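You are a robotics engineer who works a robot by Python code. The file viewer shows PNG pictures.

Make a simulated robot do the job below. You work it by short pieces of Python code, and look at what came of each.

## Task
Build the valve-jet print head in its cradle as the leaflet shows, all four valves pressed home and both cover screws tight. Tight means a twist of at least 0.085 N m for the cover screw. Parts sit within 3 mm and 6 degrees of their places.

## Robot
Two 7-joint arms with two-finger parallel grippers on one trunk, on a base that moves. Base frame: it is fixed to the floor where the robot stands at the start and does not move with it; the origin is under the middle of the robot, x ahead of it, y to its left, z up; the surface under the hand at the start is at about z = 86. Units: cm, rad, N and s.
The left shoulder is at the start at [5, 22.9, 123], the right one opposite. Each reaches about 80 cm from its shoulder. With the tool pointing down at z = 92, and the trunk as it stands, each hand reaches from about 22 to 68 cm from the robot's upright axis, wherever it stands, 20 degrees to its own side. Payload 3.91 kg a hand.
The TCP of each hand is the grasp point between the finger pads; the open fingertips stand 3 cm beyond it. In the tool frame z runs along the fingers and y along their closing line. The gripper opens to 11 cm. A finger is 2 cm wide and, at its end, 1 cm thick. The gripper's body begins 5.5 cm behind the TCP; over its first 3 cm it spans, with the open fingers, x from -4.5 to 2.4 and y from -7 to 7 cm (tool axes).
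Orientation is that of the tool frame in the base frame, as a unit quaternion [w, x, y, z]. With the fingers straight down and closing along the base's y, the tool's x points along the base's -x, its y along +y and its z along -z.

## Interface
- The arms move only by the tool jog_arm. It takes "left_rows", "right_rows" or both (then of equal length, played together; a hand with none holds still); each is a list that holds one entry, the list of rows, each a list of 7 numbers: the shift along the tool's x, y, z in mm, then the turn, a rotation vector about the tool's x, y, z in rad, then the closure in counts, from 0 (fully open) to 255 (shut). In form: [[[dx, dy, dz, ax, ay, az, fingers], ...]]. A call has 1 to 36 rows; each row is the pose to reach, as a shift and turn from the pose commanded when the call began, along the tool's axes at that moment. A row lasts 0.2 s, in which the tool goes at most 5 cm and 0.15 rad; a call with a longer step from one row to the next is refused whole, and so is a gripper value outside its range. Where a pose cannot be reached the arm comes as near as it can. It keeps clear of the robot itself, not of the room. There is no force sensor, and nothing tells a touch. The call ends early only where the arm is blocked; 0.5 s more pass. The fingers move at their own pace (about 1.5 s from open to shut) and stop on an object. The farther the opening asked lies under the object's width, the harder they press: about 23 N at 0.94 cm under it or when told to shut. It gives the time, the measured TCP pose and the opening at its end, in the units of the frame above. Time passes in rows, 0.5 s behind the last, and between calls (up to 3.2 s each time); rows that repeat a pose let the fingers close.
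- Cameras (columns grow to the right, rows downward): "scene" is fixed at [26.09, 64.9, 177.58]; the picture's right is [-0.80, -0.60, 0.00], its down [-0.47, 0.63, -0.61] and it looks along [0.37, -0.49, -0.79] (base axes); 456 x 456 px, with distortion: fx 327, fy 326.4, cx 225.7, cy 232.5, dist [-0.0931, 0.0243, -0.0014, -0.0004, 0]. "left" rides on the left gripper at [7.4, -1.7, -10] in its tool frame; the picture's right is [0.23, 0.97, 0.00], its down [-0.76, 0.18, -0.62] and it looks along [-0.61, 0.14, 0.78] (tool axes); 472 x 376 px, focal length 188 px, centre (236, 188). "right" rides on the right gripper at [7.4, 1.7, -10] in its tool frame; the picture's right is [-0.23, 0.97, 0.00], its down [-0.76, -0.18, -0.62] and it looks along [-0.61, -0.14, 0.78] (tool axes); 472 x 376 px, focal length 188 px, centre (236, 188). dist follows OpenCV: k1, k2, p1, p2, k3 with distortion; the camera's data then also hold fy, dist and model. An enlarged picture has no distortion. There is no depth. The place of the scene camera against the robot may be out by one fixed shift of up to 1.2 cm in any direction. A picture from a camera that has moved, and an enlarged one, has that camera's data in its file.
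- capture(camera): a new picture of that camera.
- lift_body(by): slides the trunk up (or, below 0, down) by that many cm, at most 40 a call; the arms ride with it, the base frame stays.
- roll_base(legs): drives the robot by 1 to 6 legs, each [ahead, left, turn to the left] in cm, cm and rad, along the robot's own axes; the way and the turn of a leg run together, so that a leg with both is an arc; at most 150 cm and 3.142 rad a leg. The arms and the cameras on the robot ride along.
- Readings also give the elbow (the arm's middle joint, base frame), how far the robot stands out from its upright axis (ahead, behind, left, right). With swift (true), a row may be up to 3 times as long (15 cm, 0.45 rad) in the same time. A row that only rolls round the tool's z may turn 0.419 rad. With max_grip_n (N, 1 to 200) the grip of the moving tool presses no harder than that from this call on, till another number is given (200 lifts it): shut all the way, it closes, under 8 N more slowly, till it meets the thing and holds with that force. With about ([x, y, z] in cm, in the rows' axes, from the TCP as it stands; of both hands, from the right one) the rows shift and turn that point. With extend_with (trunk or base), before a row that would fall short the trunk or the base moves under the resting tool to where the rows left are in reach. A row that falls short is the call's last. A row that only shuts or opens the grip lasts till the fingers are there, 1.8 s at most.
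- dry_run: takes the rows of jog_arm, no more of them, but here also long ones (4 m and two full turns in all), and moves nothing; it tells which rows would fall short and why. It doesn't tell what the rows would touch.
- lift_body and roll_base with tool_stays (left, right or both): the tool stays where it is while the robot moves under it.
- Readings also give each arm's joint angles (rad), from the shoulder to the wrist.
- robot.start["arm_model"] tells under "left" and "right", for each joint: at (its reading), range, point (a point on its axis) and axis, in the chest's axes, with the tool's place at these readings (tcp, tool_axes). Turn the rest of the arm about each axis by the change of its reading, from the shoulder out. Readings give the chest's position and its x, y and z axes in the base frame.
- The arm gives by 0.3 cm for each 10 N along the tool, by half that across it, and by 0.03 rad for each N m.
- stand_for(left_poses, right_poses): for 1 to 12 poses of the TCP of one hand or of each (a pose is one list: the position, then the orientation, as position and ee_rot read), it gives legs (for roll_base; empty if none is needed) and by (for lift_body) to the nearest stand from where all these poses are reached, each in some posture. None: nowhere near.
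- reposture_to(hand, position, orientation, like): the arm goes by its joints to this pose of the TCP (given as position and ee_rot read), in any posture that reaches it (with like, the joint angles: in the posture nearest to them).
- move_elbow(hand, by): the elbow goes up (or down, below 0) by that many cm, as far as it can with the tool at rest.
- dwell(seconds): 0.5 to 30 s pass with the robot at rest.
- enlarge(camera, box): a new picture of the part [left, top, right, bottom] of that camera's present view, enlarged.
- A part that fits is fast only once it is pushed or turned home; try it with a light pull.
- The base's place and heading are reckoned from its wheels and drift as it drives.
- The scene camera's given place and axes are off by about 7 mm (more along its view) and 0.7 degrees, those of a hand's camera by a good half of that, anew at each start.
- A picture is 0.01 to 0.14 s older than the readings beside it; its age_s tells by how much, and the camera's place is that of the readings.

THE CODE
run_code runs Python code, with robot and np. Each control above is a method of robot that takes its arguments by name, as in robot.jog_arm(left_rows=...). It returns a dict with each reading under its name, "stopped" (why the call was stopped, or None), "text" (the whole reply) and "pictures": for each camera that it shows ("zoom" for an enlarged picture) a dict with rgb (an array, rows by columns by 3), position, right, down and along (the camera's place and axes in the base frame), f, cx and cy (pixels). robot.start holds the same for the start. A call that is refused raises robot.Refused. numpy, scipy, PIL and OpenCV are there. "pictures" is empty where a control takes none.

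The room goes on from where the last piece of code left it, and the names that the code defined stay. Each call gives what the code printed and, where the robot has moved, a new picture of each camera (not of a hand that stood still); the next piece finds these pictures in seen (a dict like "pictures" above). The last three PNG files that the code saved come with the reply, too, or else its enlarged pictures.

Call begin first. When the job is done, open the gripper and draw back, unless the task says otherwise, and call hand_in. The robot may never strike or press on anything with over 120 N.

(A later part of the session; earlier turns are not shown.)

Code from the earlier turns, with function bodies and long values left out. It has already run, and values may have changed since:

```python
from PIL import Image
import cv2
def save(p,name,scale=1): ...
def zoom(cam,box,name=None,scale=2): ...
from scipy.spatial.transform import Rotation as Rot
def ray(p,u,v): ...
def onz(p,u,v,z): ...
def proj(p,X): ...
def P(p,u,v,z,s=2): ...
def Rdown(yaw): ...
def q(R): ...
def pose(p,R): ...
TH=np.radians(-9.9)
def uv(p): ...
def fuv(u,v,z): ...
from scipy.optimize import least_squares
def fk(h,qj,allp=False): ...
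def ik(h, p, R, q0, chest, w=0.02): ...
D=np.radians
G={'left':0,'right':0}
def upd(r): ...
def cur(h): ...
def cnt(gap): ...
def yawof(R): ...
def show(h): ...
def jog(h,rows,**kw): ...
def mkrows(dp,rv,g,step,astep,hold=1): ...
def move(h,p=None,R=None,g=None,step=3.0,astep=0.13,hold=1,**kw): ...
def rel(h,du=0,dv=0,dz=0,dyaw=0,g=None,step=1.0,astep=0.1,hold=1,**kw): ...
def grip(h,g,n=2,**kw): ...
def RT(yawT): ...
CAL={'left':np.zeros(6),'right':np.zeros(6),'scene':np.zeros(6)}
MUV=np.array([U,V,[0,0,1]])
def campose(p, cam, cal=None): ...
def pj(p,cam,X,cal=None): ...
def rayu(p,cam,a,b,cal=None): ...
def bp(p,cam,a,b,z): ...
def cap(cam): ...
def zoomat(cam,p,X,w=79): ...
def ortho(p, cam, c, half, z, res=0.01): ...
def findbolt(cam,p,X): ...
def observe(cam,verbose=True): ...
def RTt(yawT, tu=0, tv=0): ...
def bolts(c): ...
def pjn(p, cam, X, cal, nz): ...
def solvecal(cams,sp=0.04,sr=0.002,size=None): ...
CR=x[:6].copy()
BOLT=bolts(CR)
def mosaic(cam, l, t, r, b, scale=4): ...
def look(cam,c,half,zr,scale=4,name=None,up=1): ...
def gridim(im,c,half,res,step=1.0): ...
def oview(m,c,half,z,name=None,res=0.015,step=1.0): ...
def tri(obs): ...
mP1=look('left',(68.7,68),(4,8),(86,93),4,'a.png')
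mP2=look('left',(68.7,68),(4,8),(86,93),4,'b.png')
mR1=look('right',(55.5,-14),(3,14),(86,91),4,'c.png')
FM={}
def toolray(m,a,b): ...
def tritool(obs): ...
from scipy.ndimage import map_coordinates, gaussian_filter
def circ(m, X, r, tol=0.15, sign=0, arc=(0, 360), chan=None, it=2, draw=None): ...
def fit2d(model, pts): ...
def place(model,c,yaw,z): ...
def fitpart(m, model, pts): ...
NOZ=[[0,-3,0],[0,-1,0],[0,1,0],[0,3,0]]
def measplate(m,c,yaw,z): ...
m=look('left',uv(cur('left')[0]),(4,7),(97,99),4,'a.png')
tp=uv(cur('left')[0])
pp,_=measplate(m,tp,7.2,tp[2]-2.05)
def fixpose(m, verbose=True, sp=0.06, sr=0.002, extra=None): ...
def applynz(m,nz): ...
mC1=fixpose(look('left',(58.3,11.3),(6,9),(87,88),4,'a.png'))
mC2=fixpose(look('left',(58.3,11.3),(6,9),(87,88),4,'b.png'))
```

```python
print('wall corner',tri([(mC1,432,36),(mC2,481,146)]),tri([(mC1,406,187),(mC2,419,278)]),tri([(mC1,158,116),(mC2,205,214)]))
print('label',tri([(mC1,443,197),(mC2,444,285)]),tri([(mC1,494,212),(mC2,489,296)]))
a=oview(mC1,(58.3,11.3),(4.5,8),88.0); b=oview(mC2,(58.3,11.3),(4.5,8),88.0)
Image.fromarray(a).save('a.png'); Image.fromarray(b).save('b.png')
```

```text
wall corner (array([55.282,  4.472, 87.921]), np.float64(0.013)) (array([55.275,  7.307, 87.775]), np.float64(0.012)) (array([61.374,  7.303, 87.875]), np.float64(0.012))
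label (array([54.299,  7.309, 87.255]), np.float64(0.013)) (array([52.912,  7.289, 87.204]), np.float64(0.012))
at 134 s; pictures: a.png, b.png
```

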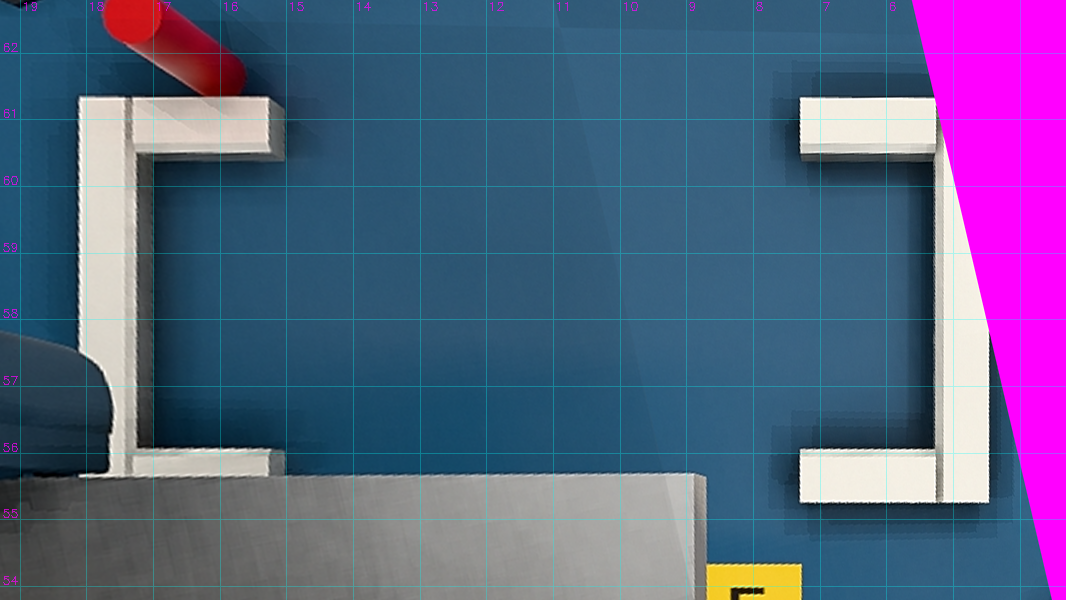

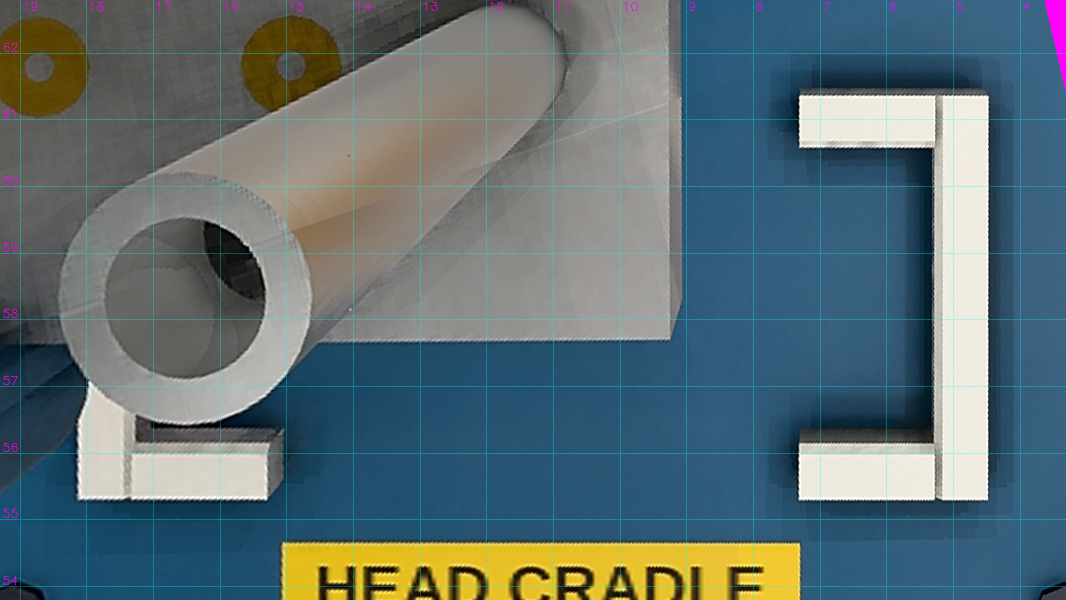

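```python
def seg(a,b,n=None,zb=None,ds=0.15):
    a,b=np.array(a,float),np.array(b,float); L=np.linalg.norm(b-a); k=max(3,int(L/ds)); T=(b-a)/L
    return [np.r_[a+(b-a)*t,T,(n if n is not None else [0,0,0]),(np.nan if zb is None else zb)] for t in np.linspace(0.1/L,1-0.1/L,k)]
def rect(u0,u1,v0,v1,z,zb=None,sides='FBRL',ds=0.15):
    # silhouette of a box: top edge where the side is hidden, else bottom edge (zb None: always top edge)
    o=[]
    if 'F' in sides: o+=seg([u0,v0,z],[u0,v1,z],[-1,0,0],zb,ds)
    if 'B' in sides: o+=seg([u1,v0,z],[u1,v1,z],[1,0,0],zb,ds)
    if 'R' in sides: o+=seg([u0,v0,z],[u1,v0,z],[0,-1,0],zb,ds)
    if 'L' in sides: o+=seg([u0,v1,z],[u1,v1,z],[0,1,0],zb,ds)
    return o
def ring(u,v,z,r,k=28):
    return [np.r_[u+r*np.cos(a),v+r*np.sin(a),z,-np.sin(a),np.cos(a),0,0,0,0,np.nan] for a in np.linspace(0,2*np.pi,k,endpoint=False)]
def T6(x):
    return Rot.from_rotvec(x[3:6]).as_matrix(),np.array(x[:3])
def edgefit(m,E,x0,sd,tols=(0.2,0.08,0.05),name=None,occ=None,thr=3.0,fs=0.7):
    cam=m['cam']; E=np.array(E); img=m.get('_f')
    if img is None: img=m['_f']=gaussian_filter(m['rgb'].astype(float),(0.8,0.8,0))
    H,W=img.shape[:2]; x=np.array(x0,float); x0=x.copy(); sd=np.array(sd,float); o,_=campose(m,cam)
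    for tol in tols:
        R,t=T6(x); Xl=E[:,:3].copy(); vis=(np.einsum('ij,ij->i',E[:,6:9]@R.T,o-(Xl@R.T+t))>0)&~np.isnan(E[:,9]); Xl[vis,2]=E[vis,9]
        X=Xl@R.T+t; a=pj(m,cam,X); b=pj(m,cam,X+0.01*E[:,3:6]@R.T); tg=b-a; tg/=np.linalg.norm(tg,axis=1)[:,None]; nr=np.c_[-tg[:,1],tg[:,0]]
        sc=np.median(m['f']/np.linalg.norm(X-o,axis=1)); k=max(2.5,tol*sc); ss=np.arange(-k,k+.01,0.25)
        val=0
        for w in(-1.5,0,1.5):
            Q=a[:,None]+nr[:,None]*ss[None,:,None]+tg[:,None]*w-.5
            val=val+np.stack([map_coordinates(img[...,i],[Q[...,1],Q[...,0]],order=1,mode='nearest') for i in range(3)],-1)/3
        g=np.linalg.norm(np.gradient(gaussian_filter(val,(0,2,0)),axis=1),axis=-1)*4
        j=g.argmax(1); w=g.max(1); ok=(j>0)&(j<len(ss)-1)&(w>thr)&(a[:,0]>k)&(a[:,0]<W-k)&(a[:,1]>k)&(a[:,1]<H-k)
        if occ is not None: ok&=~occ(a)
        Y=a+nr*ss[j][:,None]
        def f(y):
            R,t=T6(y); return np.einsum('ij,ij->i',pj(m,cam,Xl[ok]@R.T+t)-Y[ok],nr[ok])
        def ff(y):
            r=f(y)/fs; return np.r_[np.sign(r)*np.sqrt(np.log1p(r*r))*0.6,(y-x0)/sd]
        if tol==tols[0]:
            x=least_squares(lambda y:np.r_[f(y)/2,(y-x0)/sd],x,x_scale=sd,loss='soft_l1').x
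        s=least_squares(ff,x,x_scale=sd); x=s.x
    r=f(x); inl=abs(r)<1.0
    m['_last']=(pj(m,cam,Xl@T6(x)[0].T+T6(x)[1]),ok,inl)
    if name: drawfit(m,name)
    return x,dict(n=len(E),ok=int(ok.sum()),inl=int(inl.sum()),rms=round(float(np.sqrt(np.mean(r[inl]**2))),2),sd=np.sqrt(np.diag(np.linalg.inv(s.jac.T@s.jac))))
def drawfit(m,name=None,im=None):
    a,ok,inl=m['_last']; im=m['rgb'].copy() if im is None else im; good=np.zeros(len(a),bool); good[np.where(ok)[0][inl]]=True
    for p_,g_ in zip(a,good): cv2.circle(im,(int(p_[0]),int(p_[1])),1,(0,255,0) if g_ else (255,0,255),-1)
    if name: Image.fromarray(im).save(name)
    return im
# cradle model, origin at pocket floor centre
CZ=87.2; XC=np.array([CR[0],CR[1],CZ,0,0,CR[3]])
ECR=rect(-3.03,3.03,-6.83,-4.0,0.8,0,'FBR')+rect(-3.03,3.03,4.0,6.83,0.8,0,'FBL')+rect(-5.4,-4.0,-4,4,0.03,None,ds=0.25)
for sv in(-1,1):
    for su in(-1,1): ECR+=seg([su*2.35,sv*4,.8],[su*3.03,sv*4,.8],[0,-sv,0],0)
def hullocc(m,polys):
    hs=[cv2.convexHull(pj(m,m['cam'],P_).astype(np.float32)) for P_ in polys]
    return lambda a:np.array([any(cv2.pointPolygonTest(h,(float(p_[0]),float(p_[1])),True)>-4 for h in hs) for p_ in a])
def boxpts(x,u0,u1,v0,v1,z0,z1):
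    R,t=T6(x); return np.array([[a,b,c] for a in(u0,u1) for b in(v0,v1) for c in(z0,z1)])@R.T+t
def toolpts(m,x0,x1,y0,y1,z0,z1):
    return np.array([[a,b,c] for a in(x0,x1) for b in(y0,y1) for c in(z0,z1)])@(MUV@m['R'].as_matrix()).T+m['tcp']
def fingers(m,gap):
    g=gap/2; return [toolpts(m,-1,1,g,g+1.2,-5,3),toolpts(m,-1,1,-g-1.2,-g,-5,3),toolpts(m,-1.1,1.1,g,g+1.7,-5,0.5),toolpts(m,-1.1,1.1,-g-1.7,-g,-5,0.5),toolpts(m,-4.5,2.4,-7,7,-7,-5.5)]
for m,nm in[(mC1,'a.png'),(mC2,'b.png')]:
    xp=np.r_[m['tcp']+[0.06,0.16,-3.17],0,0,0]
    x,info=edgefit(m,ECR,XC,[.1,.1,.1,.002,.002,.005],name=nm,occ=hullocc(m,fingers(m,4.4)+[boxpts(xp,-2.2,2.2,-6,6,0,1.2),boxpts(xp,-.5,.5,-5.2,-4.2,0,7.4)]))
    print(x-XC,info)
```

```text
[-0.009 -0.018 -0.    -0.001 -0.    -0.   ] {'n': 242, 'ok': 115, 'inl': 114, 'rms': 0.25, 'sd': array([0.005, 0.004, 0.016, 0.002, 0.002, 0.001])}
[ 0.007 -0.002  0.029  0.     0.001 -0.001] {'n': 242, 'ok': 183, 'inl': 172, 'rms': 0.33, 'sd': array([0.009, 0.003, 0.023, 0.002, 0.002, 0.001])}
at 134 s; pictures: a.png, b.png
```

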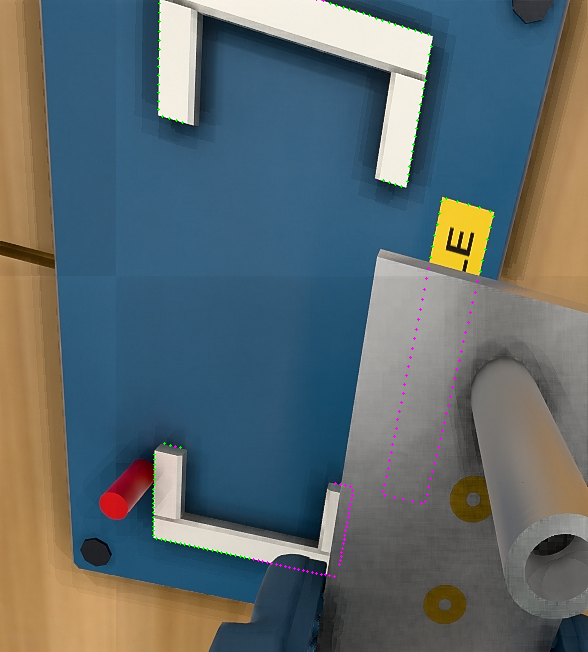

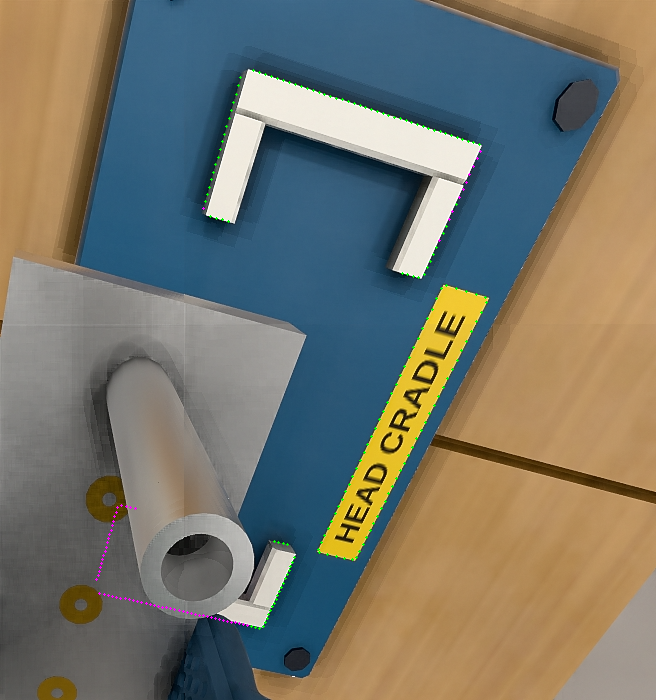

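```python
EPL=rect(-2.2,2.2,-6,6,1.2,0,ds=0.25)
for v_ in(-3,-1,1,3): EPL+=ring(0,v_,1.2,0.39,16)
def relpose(xa,xb):
    # pose a in frame b
    Ra,ta=T6(xa); Rb,tb=T6(xb); return np.r_[Rb.T@(ta-tb),Rot.from_matrix(Rb.T@Ra).as_rotvec()]
def toolx(m): return np.r_[m['tcp'],Rot.from_matrix(MUV@m['R'].as_matrix()).as_rotvec()]
def compose(xb,xr):
    Rb,tb=T6(xb); Rr,tr=T6(xr); return np.r_[Rb@tr+tb,Rot.from_matrix(Rb@Rr).as_rotvec()]
def invx(x):
    R,t=T6(x); return np.r_[-R.T@t,-np.array(x[3:6])]
def pr(n,x): print(n,np.round(x[:3],3),'deg',np.round(np.degrees(x[3:6]),2))
def curx(h):
    p,R=cur(h); return np.r_[uv(p),Rot.from_matrix(MUV@R.as_matrix()).as_rotvec()]
def movex(h,x,**kw):
    R,t=T6(x); return move(h,MUV.T@t,Rot.from_matrix(MUV.T@R),**kw)
move('left',fuv(58.26,11.15,96),RT(89.7))
move('left',fuv(58.26,11.15,91.9),RT(89.7),step=1.5,hold=2); show('left')
m=look('left',(58.3,11.3),(6,9),(87,90),4)
xp0=np.r_[m['tcp']+[0.06,0.16,-3.17],0,0,0]
occF=hullocc(m,fingers(m,4.4)+[boxpts(xp0,-.5,.5,-5.2,-4.2,1.2,7.4)])
xp,info=edgefit(m,EPL,xp0,[.2,.2,.2,.01,.02,.02],name='a.png',occ=occF); print(info)
xc,info=edgefit(m,ECR,XC,[.1,.1,.1,.002,.002,.005],name='b.png',occ=hullocc(m,fingers(m,4.4)+[boxpts(xp,-2.2,2.2,-6,6,0,1.2),boxpts(xp,-.5,.5,-5.2,-4.2,0,7.4)])); print(info)
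pr('cr-XC',xc-XC); pr('plate in cradle',relpose(xp,xc)); INH=relpose(xp,toolx(m)); pr('in hand',INH)
```

```text
left t 136.5 uvz [58.117 11.158 92.02 ] yawT 89.83 zdir [-0.001 -0.002 -1.   ] gap 4.36 q [ 1.274  0.442 -1.497  1.88  -1.84   1.597  0.298] chest z 119.0
{'n': 194, 'ok': 123, 'inl': 92, 'rms': 0.41, 'sd': array([0.013, 0.006, 0.014, 0.004, 0.012, 0.001])}
{'n': 242, 'ok': 119, 'inl': 109, 'rms': 0.43, 'sd': array([0.007, 0.003, 0.017, 0.002, 0.002, 0.001])}
cr-XC [-0.093 -0.139  0.096] deg [0.07 0.11 0.12]
plate in cradle [-0.208 -0.013  1.424] deg [0.02 2.04 0.43]
in hand [-0.004  0.094  3.3  ] deg [ 125.59 -127.04    2.47]
at 137 s; pictures: scene, left, a.png, b.png
```

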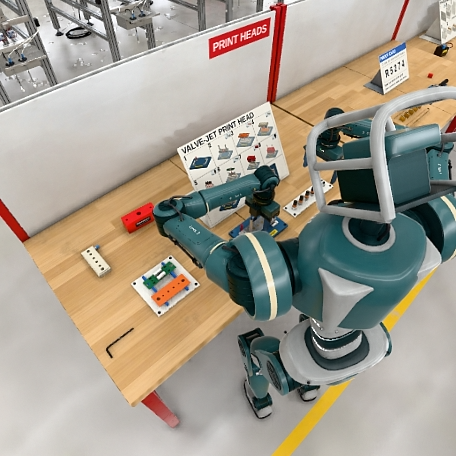

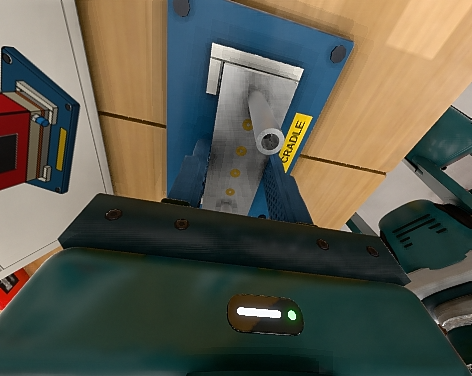

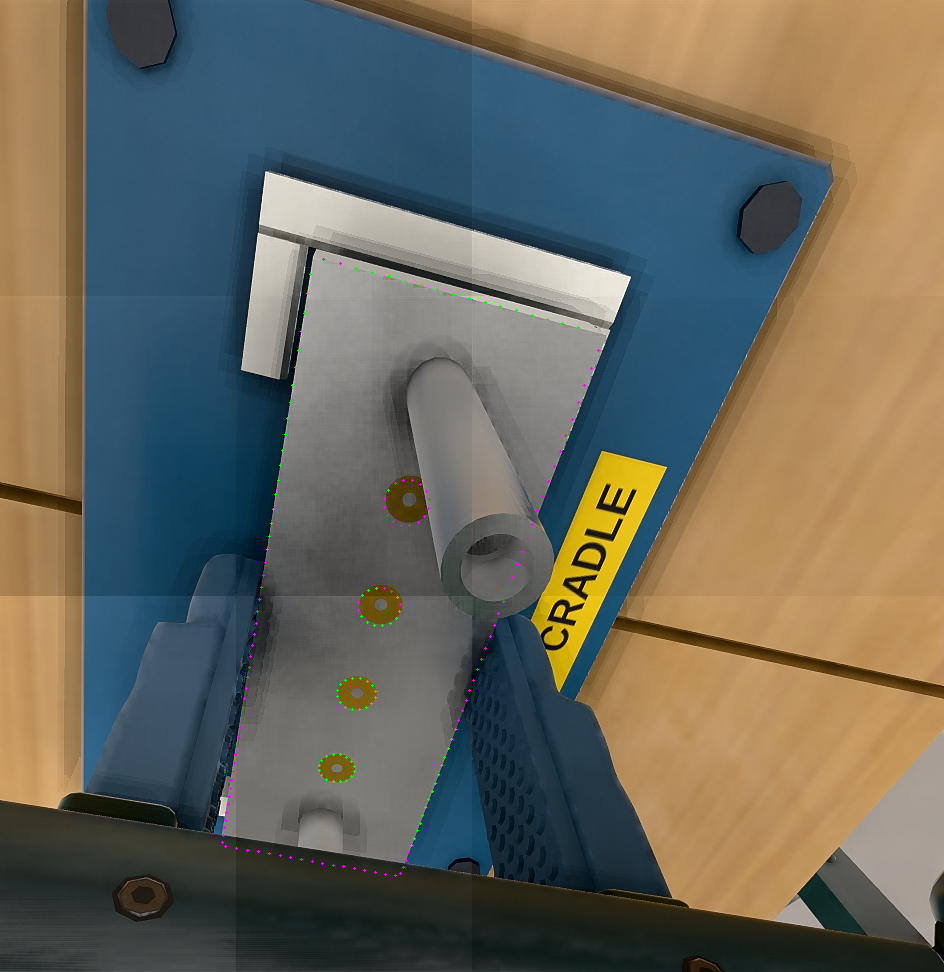

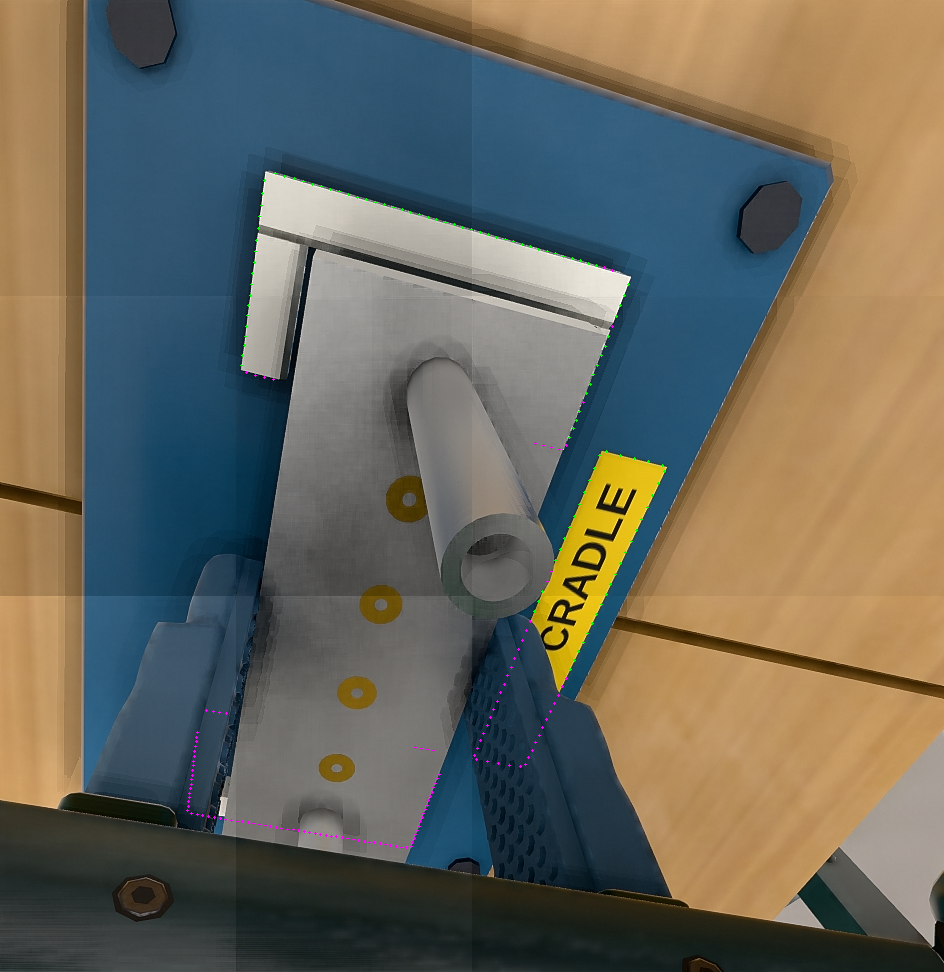

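```python
mH=m
EPL=rect(-2.2,2.2,-6,6,1.2,None,'FB',ds=0.25)+rect(-2.2,2.2,-6,6,1.2,0,'R',ds=0.15)
for v_ in(-3,-1,1,3): EPL+=ring(0,v_,1.2,0.39,16)
for mm,nm in[(mC1,'a.png'),(mC2,'b.png')]:
    xp0=np.r_[mm['tcp']+[0.04,0.16,-3.17],0,0,0.003]
    occF=hullocc(mm,fingers(mm,4.4)+[boxpts(xp0,-.5,.5,-5.2,-4.2,1.2,7.4)])
    xp,info=edgefit(mm,EPL,xp0,[.2,.2,.2,.01,.004,.02],tols=(0.06,0.04,0.03),name=nm,occ=occF); print(info)
    INH=relpose(xp,toolx(mm)); pr('plate-tcp',np.r_[xp[:3]-mm['tcp'],xp[3:]]); pr('inh',INH)
    pr('plate in cradle now',relpose(compose(toolx(mH),INH),xc))
R,t=T6(xp)
for hz in(7.3,7.4,7.5,7.6):
    X=R@np.array([0,-4.7,hz])+t; f=circ(mC2,X,0.5,0.1); print(hz,R.T@(f[0]-t),f[1:])
```

```text
{'n': 189, 'ok': 36, 'inl': 31, 'rms': 0.28, 'sd': array([0.013, 0.007, 0.054, 0.01 , 0.004, 0.003])}
plate-tcp [ 0.111  0.076 -2.885] deg [-0.15 -0.    0.  ]
inh [-0.082 -0.108  2.885] deg [ 127.33 -127.14    0.05]
plate in cradle now [-0.007  0.066  1.839] deg [-0.18  0.03 -0.31]
{'n': 189, 'ok': 25, 'inl': 20, 'rms': 0.36, 'sd': array([0.021, 0.015, 0.039, 0.008, 0.004, 0.004])}
plate-tcp [ 0.089  0.152 -3.201] deg [ 0.12 -0.    0.26]
inh [-0.134 -0.09   3.201] deg [ 126.74 -127.62   -0.25]
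plate in cradle now [-0.025  0.117  1.522] deg [-0.36 -0.05  0.18]
7.3 [ 0.054 -4.736  7.3  ] (np.float64(0.45513177594394133), np.float64(0.3055555555555556))
7.4 [ 0.022 -4.675  7.4  ] (np.float64(0.4863624054852365), np.float64(0.3055555555555555))
7.5 [-0.012 -4.718  7.5  ] (np.float64(0.4869730247667501), np.float64(0.2916666666666667))
7.6 [-0.032 -4.732  7.6  ] (np.float64(0.5085320912011516), np.float64(0.3611111111111111))
at 137 s; pictures: a.png, b.png
```

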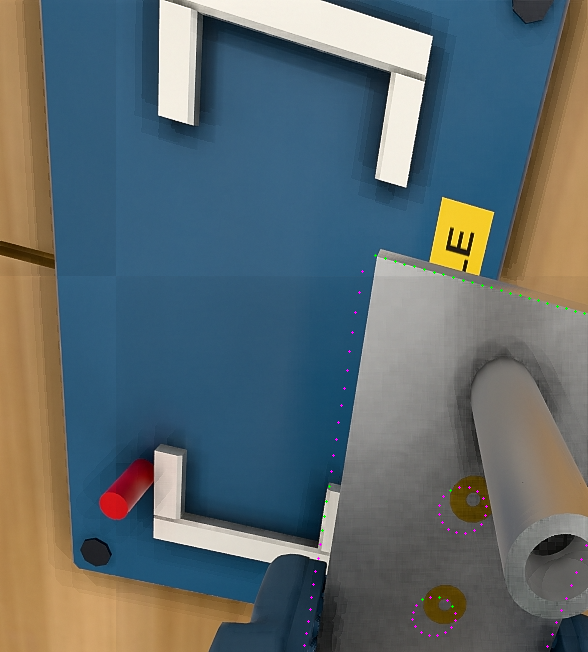

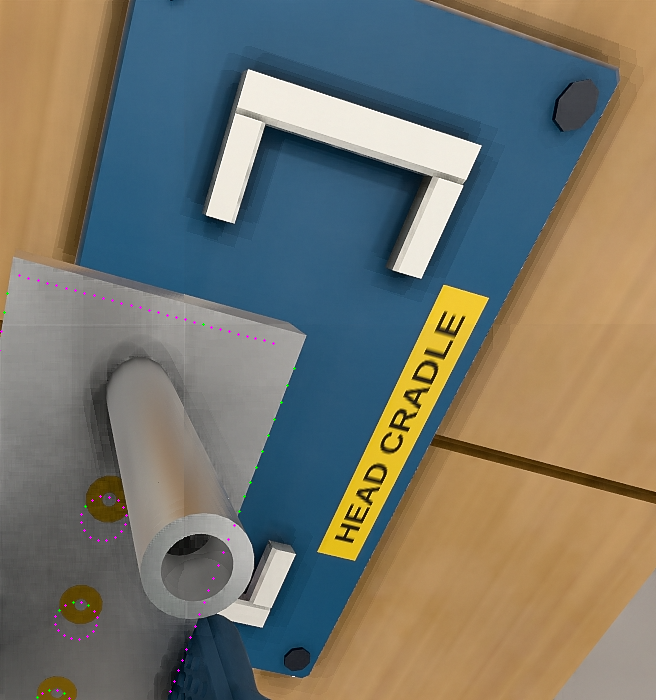

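```python
def mountof(p,tcp,R):
    Rt=R.as_matrix(); return Rt.T@(np.array(p['position'])-tcp),Rot.from_matrix(Rt.T@np.array([p['right'],p['down'],p['along']]).T)
for nm,mm in[('P1',mP1),('P2',mP2),('F0',FM[0]),('F1',FM[1]),('F2',FM[2]),('C1',mC1),('C2',mC2),('H',mH),('R1',mR1)]:
    a,b=mountof(mm,MUV.T@mm['tcp'],mm['R']); print(nm,a,b.as_rotvec(degrees=True))
for h in('left','right'):
    w,x_,y,z=robot.start[h+'_ee_rot']; a,b=mountof(robot.start['pictures'][h],np.array(robot.start[h+'_position']),Rot.from_quat([x_,y,z,w])); print(h,a,b.as_rotvec(degrees=True)); print(b.as_matrix().T)
show('left'); print(cap('left')['position'],mH['position'])
r=upd(robot.dwell(seconds=1)); show('left'); p=cap('left'); print(p['position']); a,b=mountof(p,*cur('left')); print(a,b.as_rotvec(degrees=True))
```

```text
P1 [  7.386  -1.836 -10.057] [-32.481 -25.745  73.782]
P2 [ 7.278 -1.778 -9.96 ] [-32.514 -25.813  73.648]
F0 [  7.343  -1.769 -10.034] [-32.538 -25.823  73.728]
F1 [  7.343  -1.769 -10.034] [-32.537 -25.823  73.726]
F2 [  7.343  -1.769 -10.034] [-32.537 -25.824  73.731]
C1 [ 7.283 -1.653 -9.909] [-32.419 -25.832  73.841]
C2 [ 7.457 -1.817 -9.971] [-32.289 -25.787  73.688]
H [ 7.395 -1.785 -9.991] [-32.713 -25.575  73.759]
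R1 [  7.564   1.606 -10.165] [-27.419 -34.449  98.843]
left [ 7.357 -1.595 -9.967] [-32.612 -25.663  73.639]
[[ 0.23   0.973 -0.002]
 [-0.761  0.179 -0.623]
 [-0.606  0.145  0.782]]
right [ 7.347  1.691 -9.967] [-27.422 -34.488  98.708]
[[-0.226  0.974 -0.   ]
 [-0.762 -0.177 -0.623]
 [-0.607 -0.141  0.782]]
left t 136.5 uvz [58.117 11.158 92.02 ] yawT 89.83 zdir [-0.001 -0.002 -1.   ] gap 4.36 q [ 1.274  0.442 -1.497  1.88  -1.84   1.597  0.298] chest z 119.0
[ 59.65  -6.58 102.02] [ 59.65  -6.58 102.02]
left t 137.5 uvz [58.109 11.147 92.04 ] yawT 89.83 zdir [-0.001 -0.002 -1.   ] gap 4.36 q [ 1.274  0.442 -1.497  1.88  -1.84   1.597  0.298] chest z 119.0
[ 59.64  -6.59 102.04]
[ 7.395 -1.785 -9.991] [-32.707 -25.582  73.763]
at 138 s; pictures: scene
```

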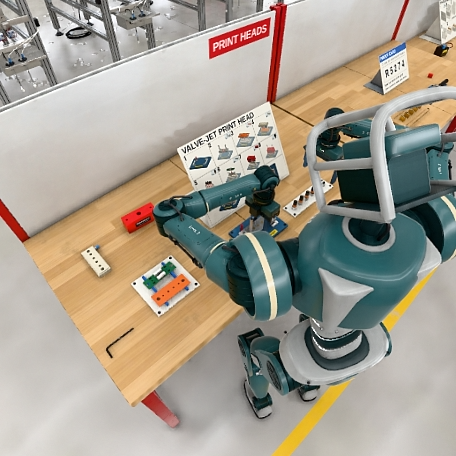

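```python
MOUNT={'left':np.array([7.37,-1.72,-10.0]),'right':np.array([7.37,1.72,-10.0])}
ML=Rot.from_rotvec([-32.50,-25.76,73.73],degrees=True).as_matrix(); print(ML.T)
MR=np.diag([1,-1,1])@ML@np.diag([-1,1,1]); print(MR.T,Rot.from_matrix(MR).as_rotvec(degrees=True))
MROT={'left':ML,'right':MR}
def fuse(p,cam,tcp=None,R=None):
    if tcp is None: tcp,R=cur(cam)
    Rc=Rot.from_matrix(np.array([p['right'],p['down'],p['along']]).T@MROT[cam].T)
    Rm=R*Rot.from_rotvec((R.inv()*Rc).as_rotvec()*0.5)
    t2=np.array(p['position'])-Rm.apply(MOUNT[cam]); t=(tcp+t2)/2
    if np.linalg.norm(t2-tcp)>0.45: print('pose mismatch',t2-tcp)
    d=dict(p); A=Rm.as_matrix()@MROT[cam]
    d.update(position=t+Rm.apply(MOUNT[cam]),right=A[:,0],down=A[:,1],along=A[:,2],tcp=uv(t),R=Rm,cam=cam); return d
_mosaic=mosaic
def mosaic(cam,l,t,r,b,scale=4): return fuse(_mosaic(cam,l,t,r,b,scale),cam)
def retool(m):
    cam=m['cam']; d=dict(m); Rm=Rot.from_matrix(np.array([m['right'],m['down'],m['along']]).T@MROT[cam].T)
    d['R']=Rm; d['tcp']=uv(np.array(m['position'])-Rm.apply(MOUNT[cam])); return d
mH=fuse(mH,'left',MUV.T@mH['tcp'],mH['R']); mC1=retool(mC1); mC2=retool(mC2)
def fitheld(m,E,off,yaw0,sd,occ,name=None,tols=(0.2,0.08,0.04)):
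    # start from a part that is level in the tool frame; off in part axes
    base=compose(toolx(m),np.r_[0,0,0,Rot.from_matrix((MUV@RT(yaw0).as_matrix()).T).as_rotvec()])
    x0=compose(base,np.r_[off,0,0,0]); x,info=edgefit(m,E,x0,sd,tols=tols,name=name,occ=occ(x0) if occ else None)
    pr('   part vs tool',relpose(x,base)); print('   ',info); return x
for mm,nm in[(mC1,'a.png'),(mC2,'b.png'),(mH,'c.png')]:
    xp=fitheld(mm,EPL,[0,0.02,-3.2],90,[.2,.2,.2,.01,.004,.02],lambda x0:hullocc(mm,fingers(mm,4.4)+[boxpts(x0,-.5,.5,-5.2,-4.2,1.2,7.4)]),nm,tols=(0.1,0.05,0.03))
xc,info=edgefit(mH,ECR,XC,[.1,.1,.1,.002,.002,.005],occ=hullocc(mH,fingers(mH,4.4)+[boxpts(xp,-2.3,2.3,-6,6,0,1.2),boxpts(xp,-.5,.5,-5.2,-4.2,0,7.4)])); print(info)
pr('cr-XC',xc-XC); pr('plate in cradle',relpose(xp,xc))
```

```text
[[ 0.228  0.974 -0.   ]
 [-0.762  0.178 -0.623]
 [-0.606  0.142  0.782]]
[[-0.228  0.974  0.   ]
 [-0.762 -0.178 -0.623]
 [-0.606 -0.142  0.782]] [-27.371 -34.533  98.793]
   part vs tool [-0.052  0.043 -3.375] deg [0.44 0.01 0.58]
    {'n': 189, 'ok': 63, 'inl': 50, 'rms': 0.37, 'sd': array([0.012, 0.006, 0.038, 0.009, 0.004, 0.002])}
   part vs tool [-0.091  0.039 -3.384] deg [-0.21  0.04  0.2 ]
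    {'n': 189, 'ok': 72, 'inl': 57, 'rms': 0.41, 'sd': array([0.01 , 0.005, 0.024, 0.007, 0.004, 0.002])}
   part vs tool [-0.059  0.049 -3.338] deg [1.16 0.1  0.64]
    {'n': 189, 'ok': 129, 'inl': 95, 'rms': 0.46, 'sd': array([0.006, 0.005, 0.013, 0.005, 0.004, 0.001])}
{'n': 242, 'ok': 108, 'inl': 101, 'rms': 0.38, 'sd': array([0.007, 0.003, 0.017, 0.002, 0.002, 0.001])}
cr-XC [-0.075 -0.124  0.095] deg [0.03 0.06 0.05]
plate in cradle [-0.179  0.001  1.384] deg [1.03 0.24 0.51]
at 138 s; pictures: a.png, b.png, c.png
```

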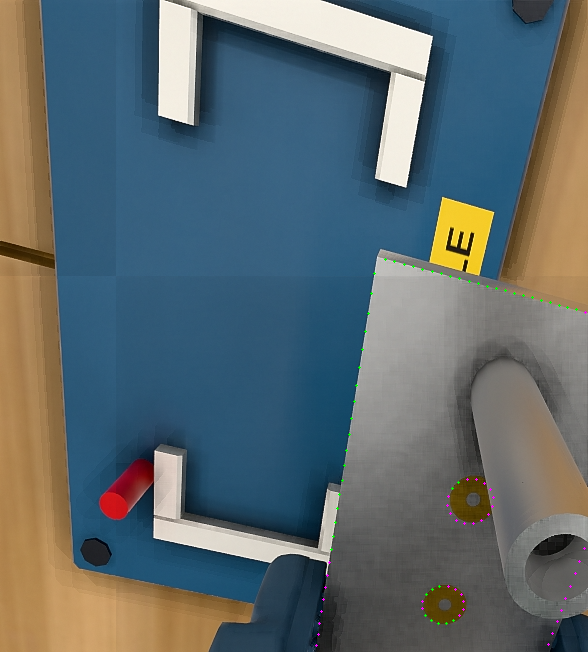

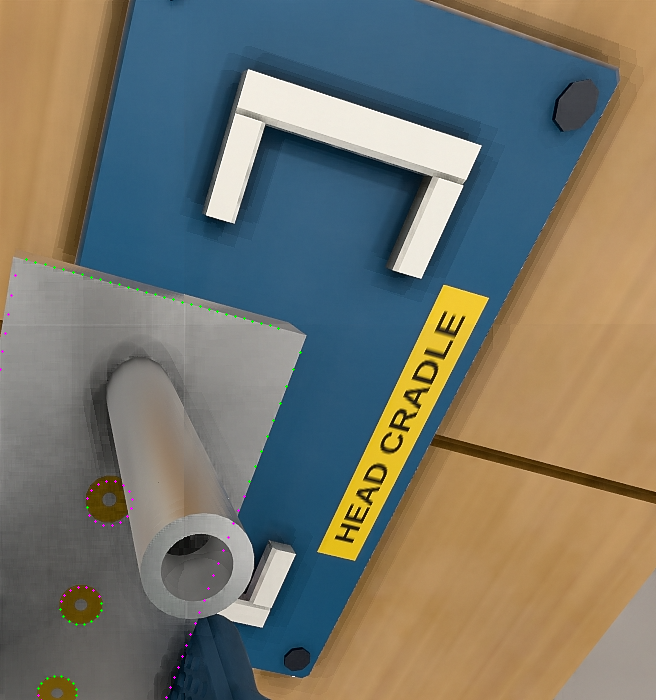

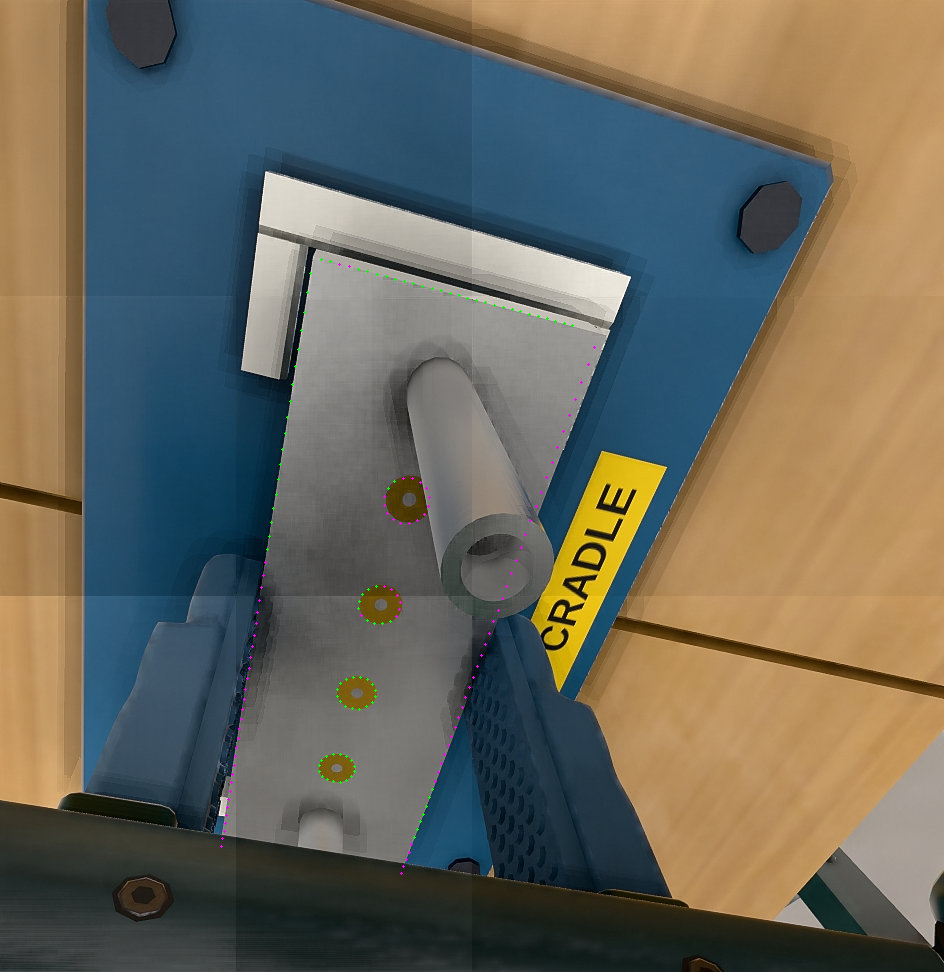

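```python
def pnp(m,model,px,x0,sd,sig=1.0):
    x0=np.array(x0,float); sd=np.array(sd,float)
    def f(y):
        R,t=T6(y); return np.r_[((pj(m,m['cam'],np.array(model)@R.T+t)-np.array(px))/sig).ravel(),(y-x0)/sd]
    s=least_squares(f,x0,x_scale=sd); return s.x,(s.fun[:-6]*sig).reshape(-1,2)
xp,res=pnp(mH,[[0,-3,1.2],[0,-1,1.2],[0,1,1.2],[0,3,1.2],[-2.2,-6,1.2]],[(409,499),(381,605),(357,693),(337,768),(608,335)],np.r_[mH['tcp']+[0,0,-3.2],0,0,0],[.5,.5,.5,.01,.003,.02]); print(res)
pr('pnp plate in cradle',relpose(xp,xc))
EPL=rect(-2.2,2.2,-6,6,1.2,None,'FBR',ds=0.2)+rect(-2.2,2.2,-6,6,0,None,'R',ds=0.2)
for v_ in(-3,-1,1,3): EPL+=ring(0,v_,1.2,0.39,24)
xp,info=edgefit(mH,EPL,xp,[.2,.2,.2,.01,.003,.02],tols=(0.04,0.03),name='a.png',occ=hullocc(mH,fingers(mH,4.4)+[boxpts(xp,-.5,.5,-5.2,-4.2,1.2,7.4)])); print(info)
pr('plate in cradle',relpose(xp,xc)); print(xp[:3]-mH['tcp'])
oview(mH,(xp[0],xp[1]-2),(3,5),xp[2]+1.2,'b.png',res=0.01); print(xp)
```

```text
[[ 0.607  0.363]
 [-0.014 -0.228]
 [ 0.015  0.053]
 [-0.353  0.067]
 [-0.297 -0.219]]
pnp plate in cradle [-0.155 -0.165  1.605] deg [-0.22 -0.05  0.23]
{'n': 260, 'ok': 195, 'inl': 186, 'rms': 0.23, 'sd': array([0.004, 0.004, 0.009, 0.002, 0.003, 0.001])}
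plate in cradle [-0.162 -0.139  1.577] deg [0.08 0.04 0.28]
[-0.053 -0.098 -3.144]
[58.083 11.047 88.873  0.002  0.002  0.005]
at 138 s; pictures: a.png, b.png
```

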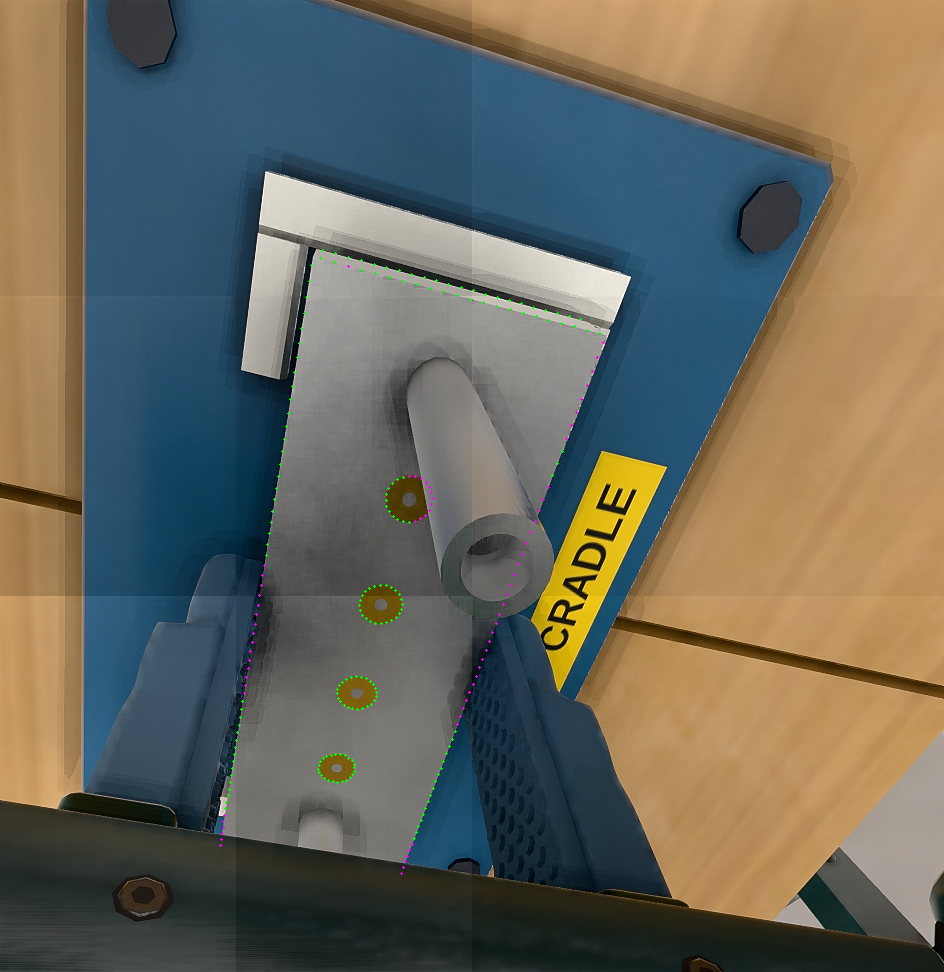

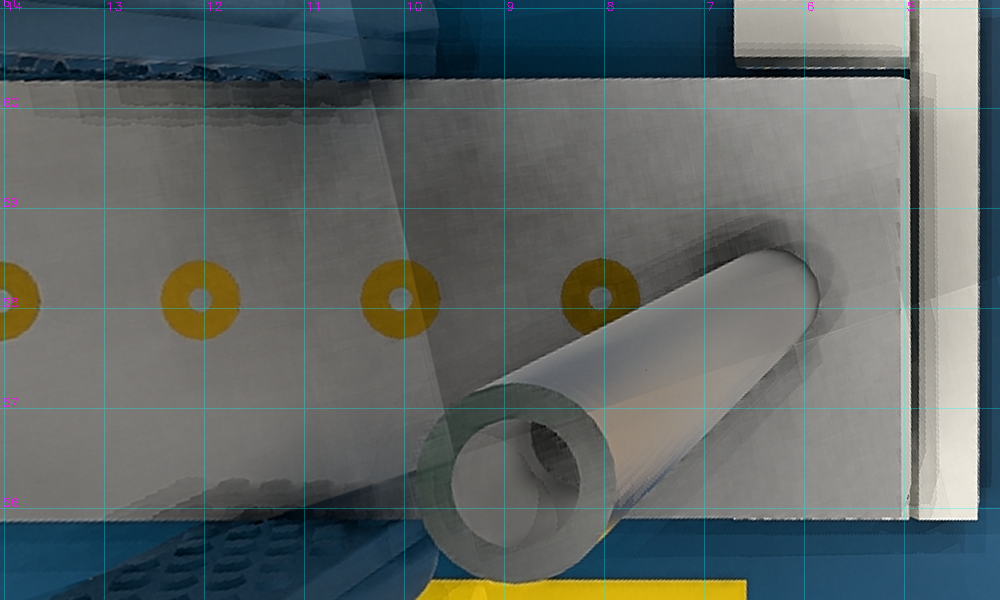

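```python
INH=relpose(xp,toolx(mH))
def correct(h,m,xpart,xc,want,step=0.5,hold=2,rot=True,**kw):
    # move the tool so that the part comes to pose 'want' in frame xc
    xt=toolx(m); inh=relpose(xpart,xt); w=np.array(want,float)
    if not rot: w[3:]=relpose(xpart,xc)[3:]
    xt2=compose(compose(xc,w),invx(inh)); d=relpose(xt2,xt)
    return jog(h,mkrows(d[:3],d[3:],G[h],step,0.05,hold),**kw)
def measP():
    global INH
    m=look('left',(58.3,11.3),(6,9),(87,90),4)
    x0=compose(toolx(m),INH)
    xp,i1=edgefit(m,EPL,x0,[.2,.2,.2,.01,.003,.02],tols=(0.04,0.03),occ=hullocc(m,fingers(m,4.4)+[boxpts(x0,-.5,.5,-5.2,-4.2,1.2,7.4)])); im=drawfit(m)
    xc,i2=edgefit(m,ECR,XC,[.1,.1,.1,.002,.002,.005],occ=hullocc(m,fingers(m,4.4)+[boxpts(xp,-2.25,2.25,-6.05,6,0,1.2),boxpts(xp,-.5,.5,-5.2,-4.2,0,7.4)])); drawfit(m,'a.png',im)
    print([(i['ok'],i['inl'],i['rms']) for i in(i1,i2)]); pr('slip',relpose(xp,x0)); pr('cr-XC',xc-XC); pr('plate in cradle',relpose(xp,xc)); return m,xp,xc
correct('left',mH,xp,xc,[0,0,1.05,0,0,0]); show('left')
m,xp,xc=measP()
```

```text
left t 138.4 uvz [58.227 11.401 91.51 ] yawT 89.35 zdir [-0.004 -0.002 -1.   ] gap 4.36 q [ 1.267  0.449 -1.504  1.88  -1.848  1.587  0.284] chest z 119.0
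[(192, 184, 0.22), (136, 135, 0.43)]
slip [-0.001  0.001 -0.002] deg [ 0.04  0.07 -0.01]
cr-XC [-0.034 -0.035  0.067] deg [ 0.04  0.15 -0.01]
plate in cradle [-0.063  0.062  1.086] deg [ 0.14  0.01 -0.18]
at 138 s; pictures: scene, left, a.png
```

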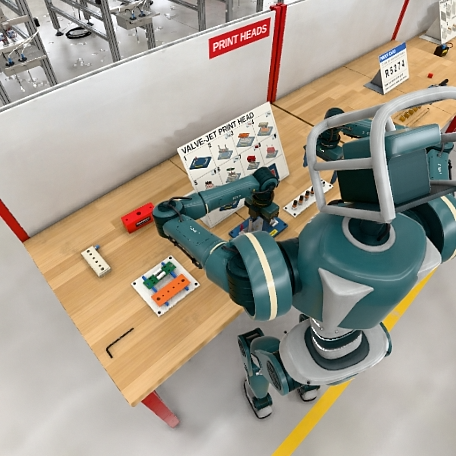

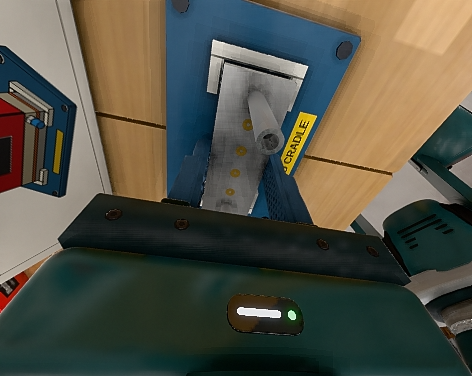

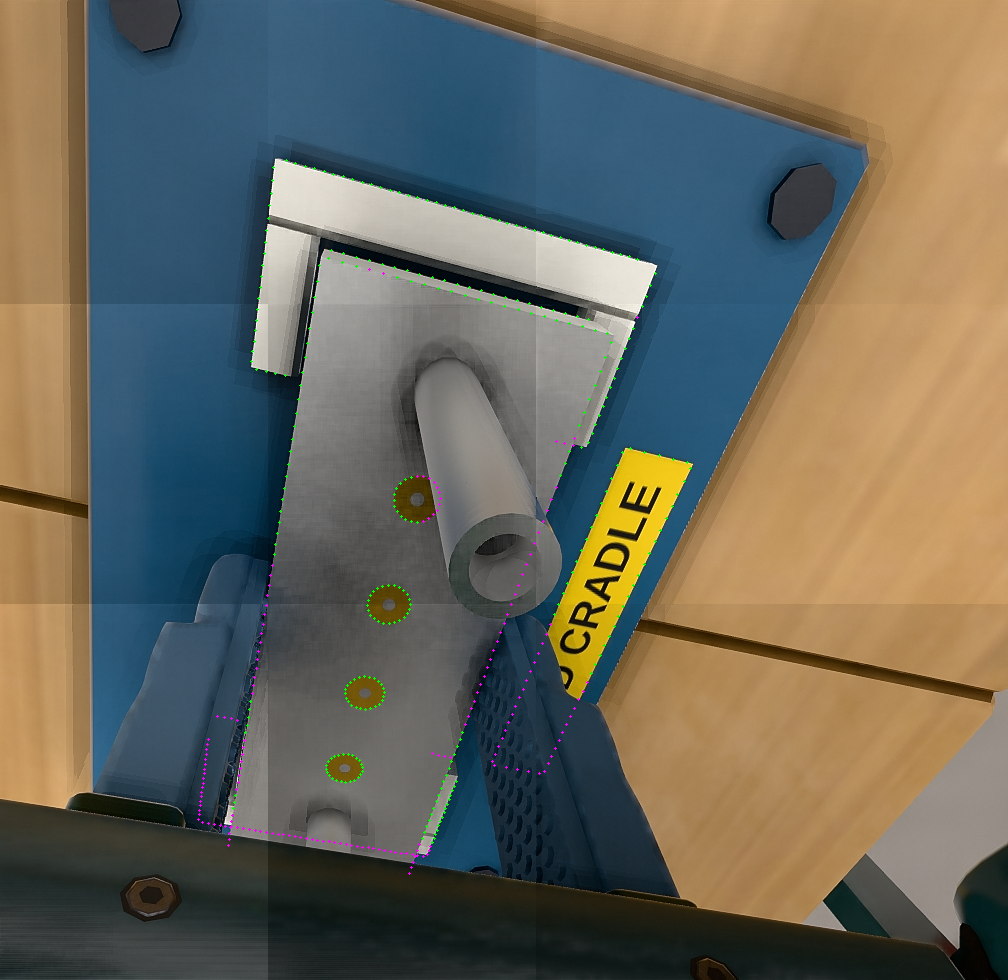

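```python
correct('left',m,xp,xc,[0,0,0.9,0,0,0]); show('left')
m,xp,xc=measP()
e=relpose(xp,xc)
if np.abs(e[:2]).max()<0.08:
    correct('left',m,xp,xc,[0,0,0.3,0,0,0],step=0.2); show('left')
    m,xp,xc=measP()
```

```text
left t 139.2 uvz [58.227 11.228 91.23 ] yawT 89.51 zdir [ 0.001 -0.008 -1.   ] gap 4.36 q [ 1.264  0.447 -1.508  1.88  -1.859  1.581  0.288] chest z 119.0
[(193, 192, 0.27), (133, 132, 0.46)]
slip [ 0.     0.003 -0.003] deg [ 0.09  0.06 -0.04]
cr-XC [-0.039 -0.093  0.005] deg [0.03 0.15 0.04]
plate in cradle [-0.037 -0.087  0.915] deg [-0.18 -0.23 -0.18]
at 139 s; pictures: scene, a.png
```

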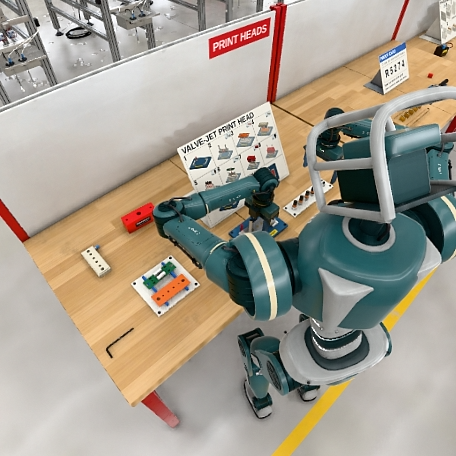

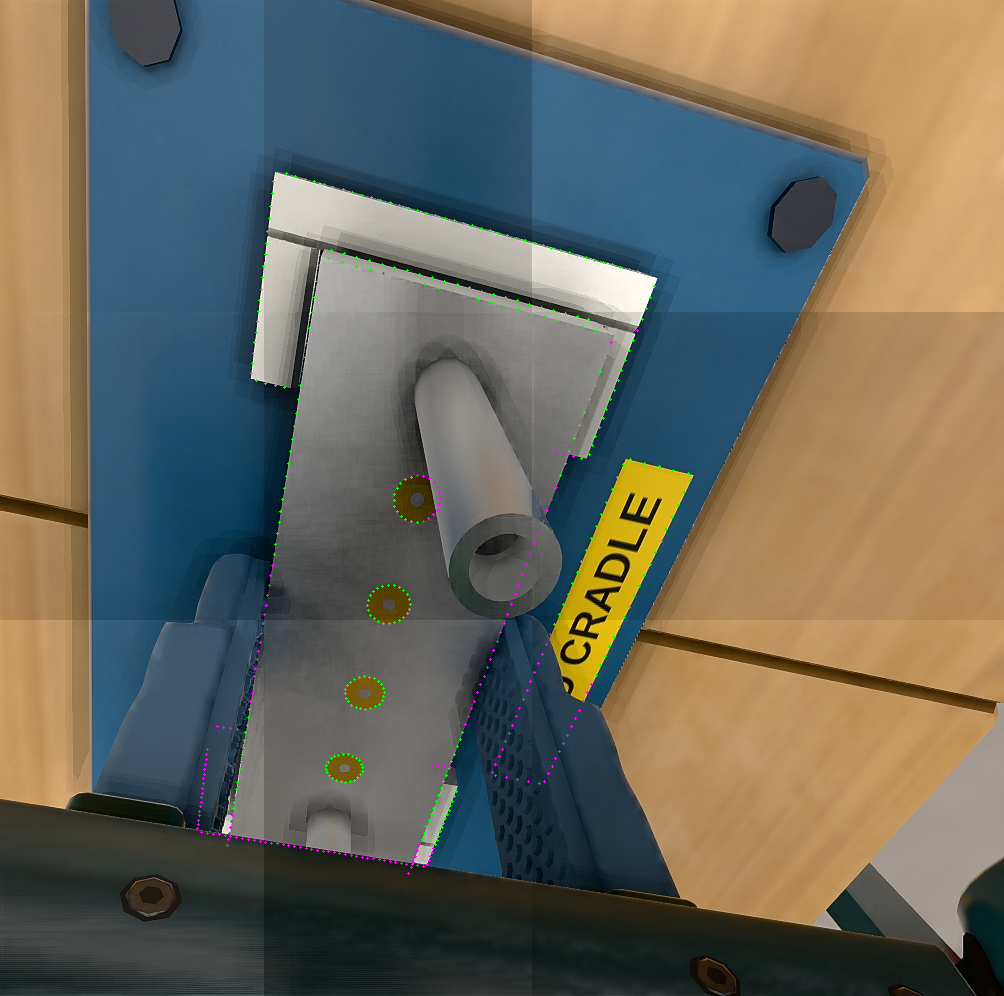

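```python
rel('left',0.035,0.08,0,hold=2); show('left'); m,xp,xc=measP()
rel('left',0.0,0.0,0.0,hold=2); show('left'); m,xp,xc=measP()
rel('left',0.0,0.0,0.3,hold=2); show('left'); m,xp,xc=measP()
rel('left',0.0,0.0,-0.3,hold=2); show('left'); m,xp,xc=measP()
```

```text
left t 139.9 uvz [58.353 11.433 91.37 ] yawT 89.51 zdir [ 0.001 -0.008 -1.   ] gap 4.36 q [ 1.264  0.454 -1.506  1.88  -1.859  1.58   0.283] chest z 119.0
[(194, 192, 0.21), (137, 136, 0.43)]
slip [-0.001  0.002 -0.004] deg [ 0.04  0.06 -0.01]
cr-XC [-0.05  -0.036  0.083] deg [0.03 0.15 0.05]
plate in cradle [0.108 0.066 0.922] deg [-0.18 -0.26 -0.15]
left t 140.6 uvz [58.363 11.435 91.37 ] yawT 89.60 zdir [ 0.001 -0.008 -1.   ] gap 4.36 q [ 1.265  0.454 -1.506  1.88  -1.859  1.581  0.283] chest z 119.0
[(195, 193, 0.22), (137, 136, 0.43)]
slip [-0.001  0.002 -0.003] deg [ 0.04  0.06 -0.01]
cr-XC [-0.05  -0.036  0.083] deg [0.03 0.16 0.09]
plate in cradle [0.116 0.068 0.923] deg [-0.18 -0.27 -0.14]
left t 141.3 uvz [58.503 11.449 91.63 ] yawT 89.60 zdir [ 0.001 -0.008 -1.   ] gap 4.36 q [ 1.269  0.452 -1.503  1.878 -1.852  1.585  0.281] chest z 119.0
[(192, 192, 0.21), (138, 135, 0.45)]
slip [-0.001  0.001 -0.003] deg [ 0.02  0.06 -0.  ]
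cr-XC [-0.049 -0.019  0.069] deg [0.02 0.15 0.09]
plate in cradle [0.203 0.008 1.182] deg [-0.14 -0.23 -0.13]
left t 142.0 uvz [58.523 11.331 91.33 ] yawT 89.51 zdir [ 0.001 -0.008 -1.   ] gap 4.36 q [ 1.265  0.452 -1.506  1.876 -1.857  1.58   0.279] chest z 119.0
[(195, 193, 0.21), (137, 136, 0.43)]
slip [-0.001  0.002 -0.003] deg [ 0.03  0.06 -0.01]
cr-XC [-0.008 -0.032  0.044] deg [0.04 0.15 0.06]
plate in cradle [ 0.207 -0.001  0.905] deg [-0.24 -0.3  -0.14]
at 142 s; pictures: scene, a.png
```

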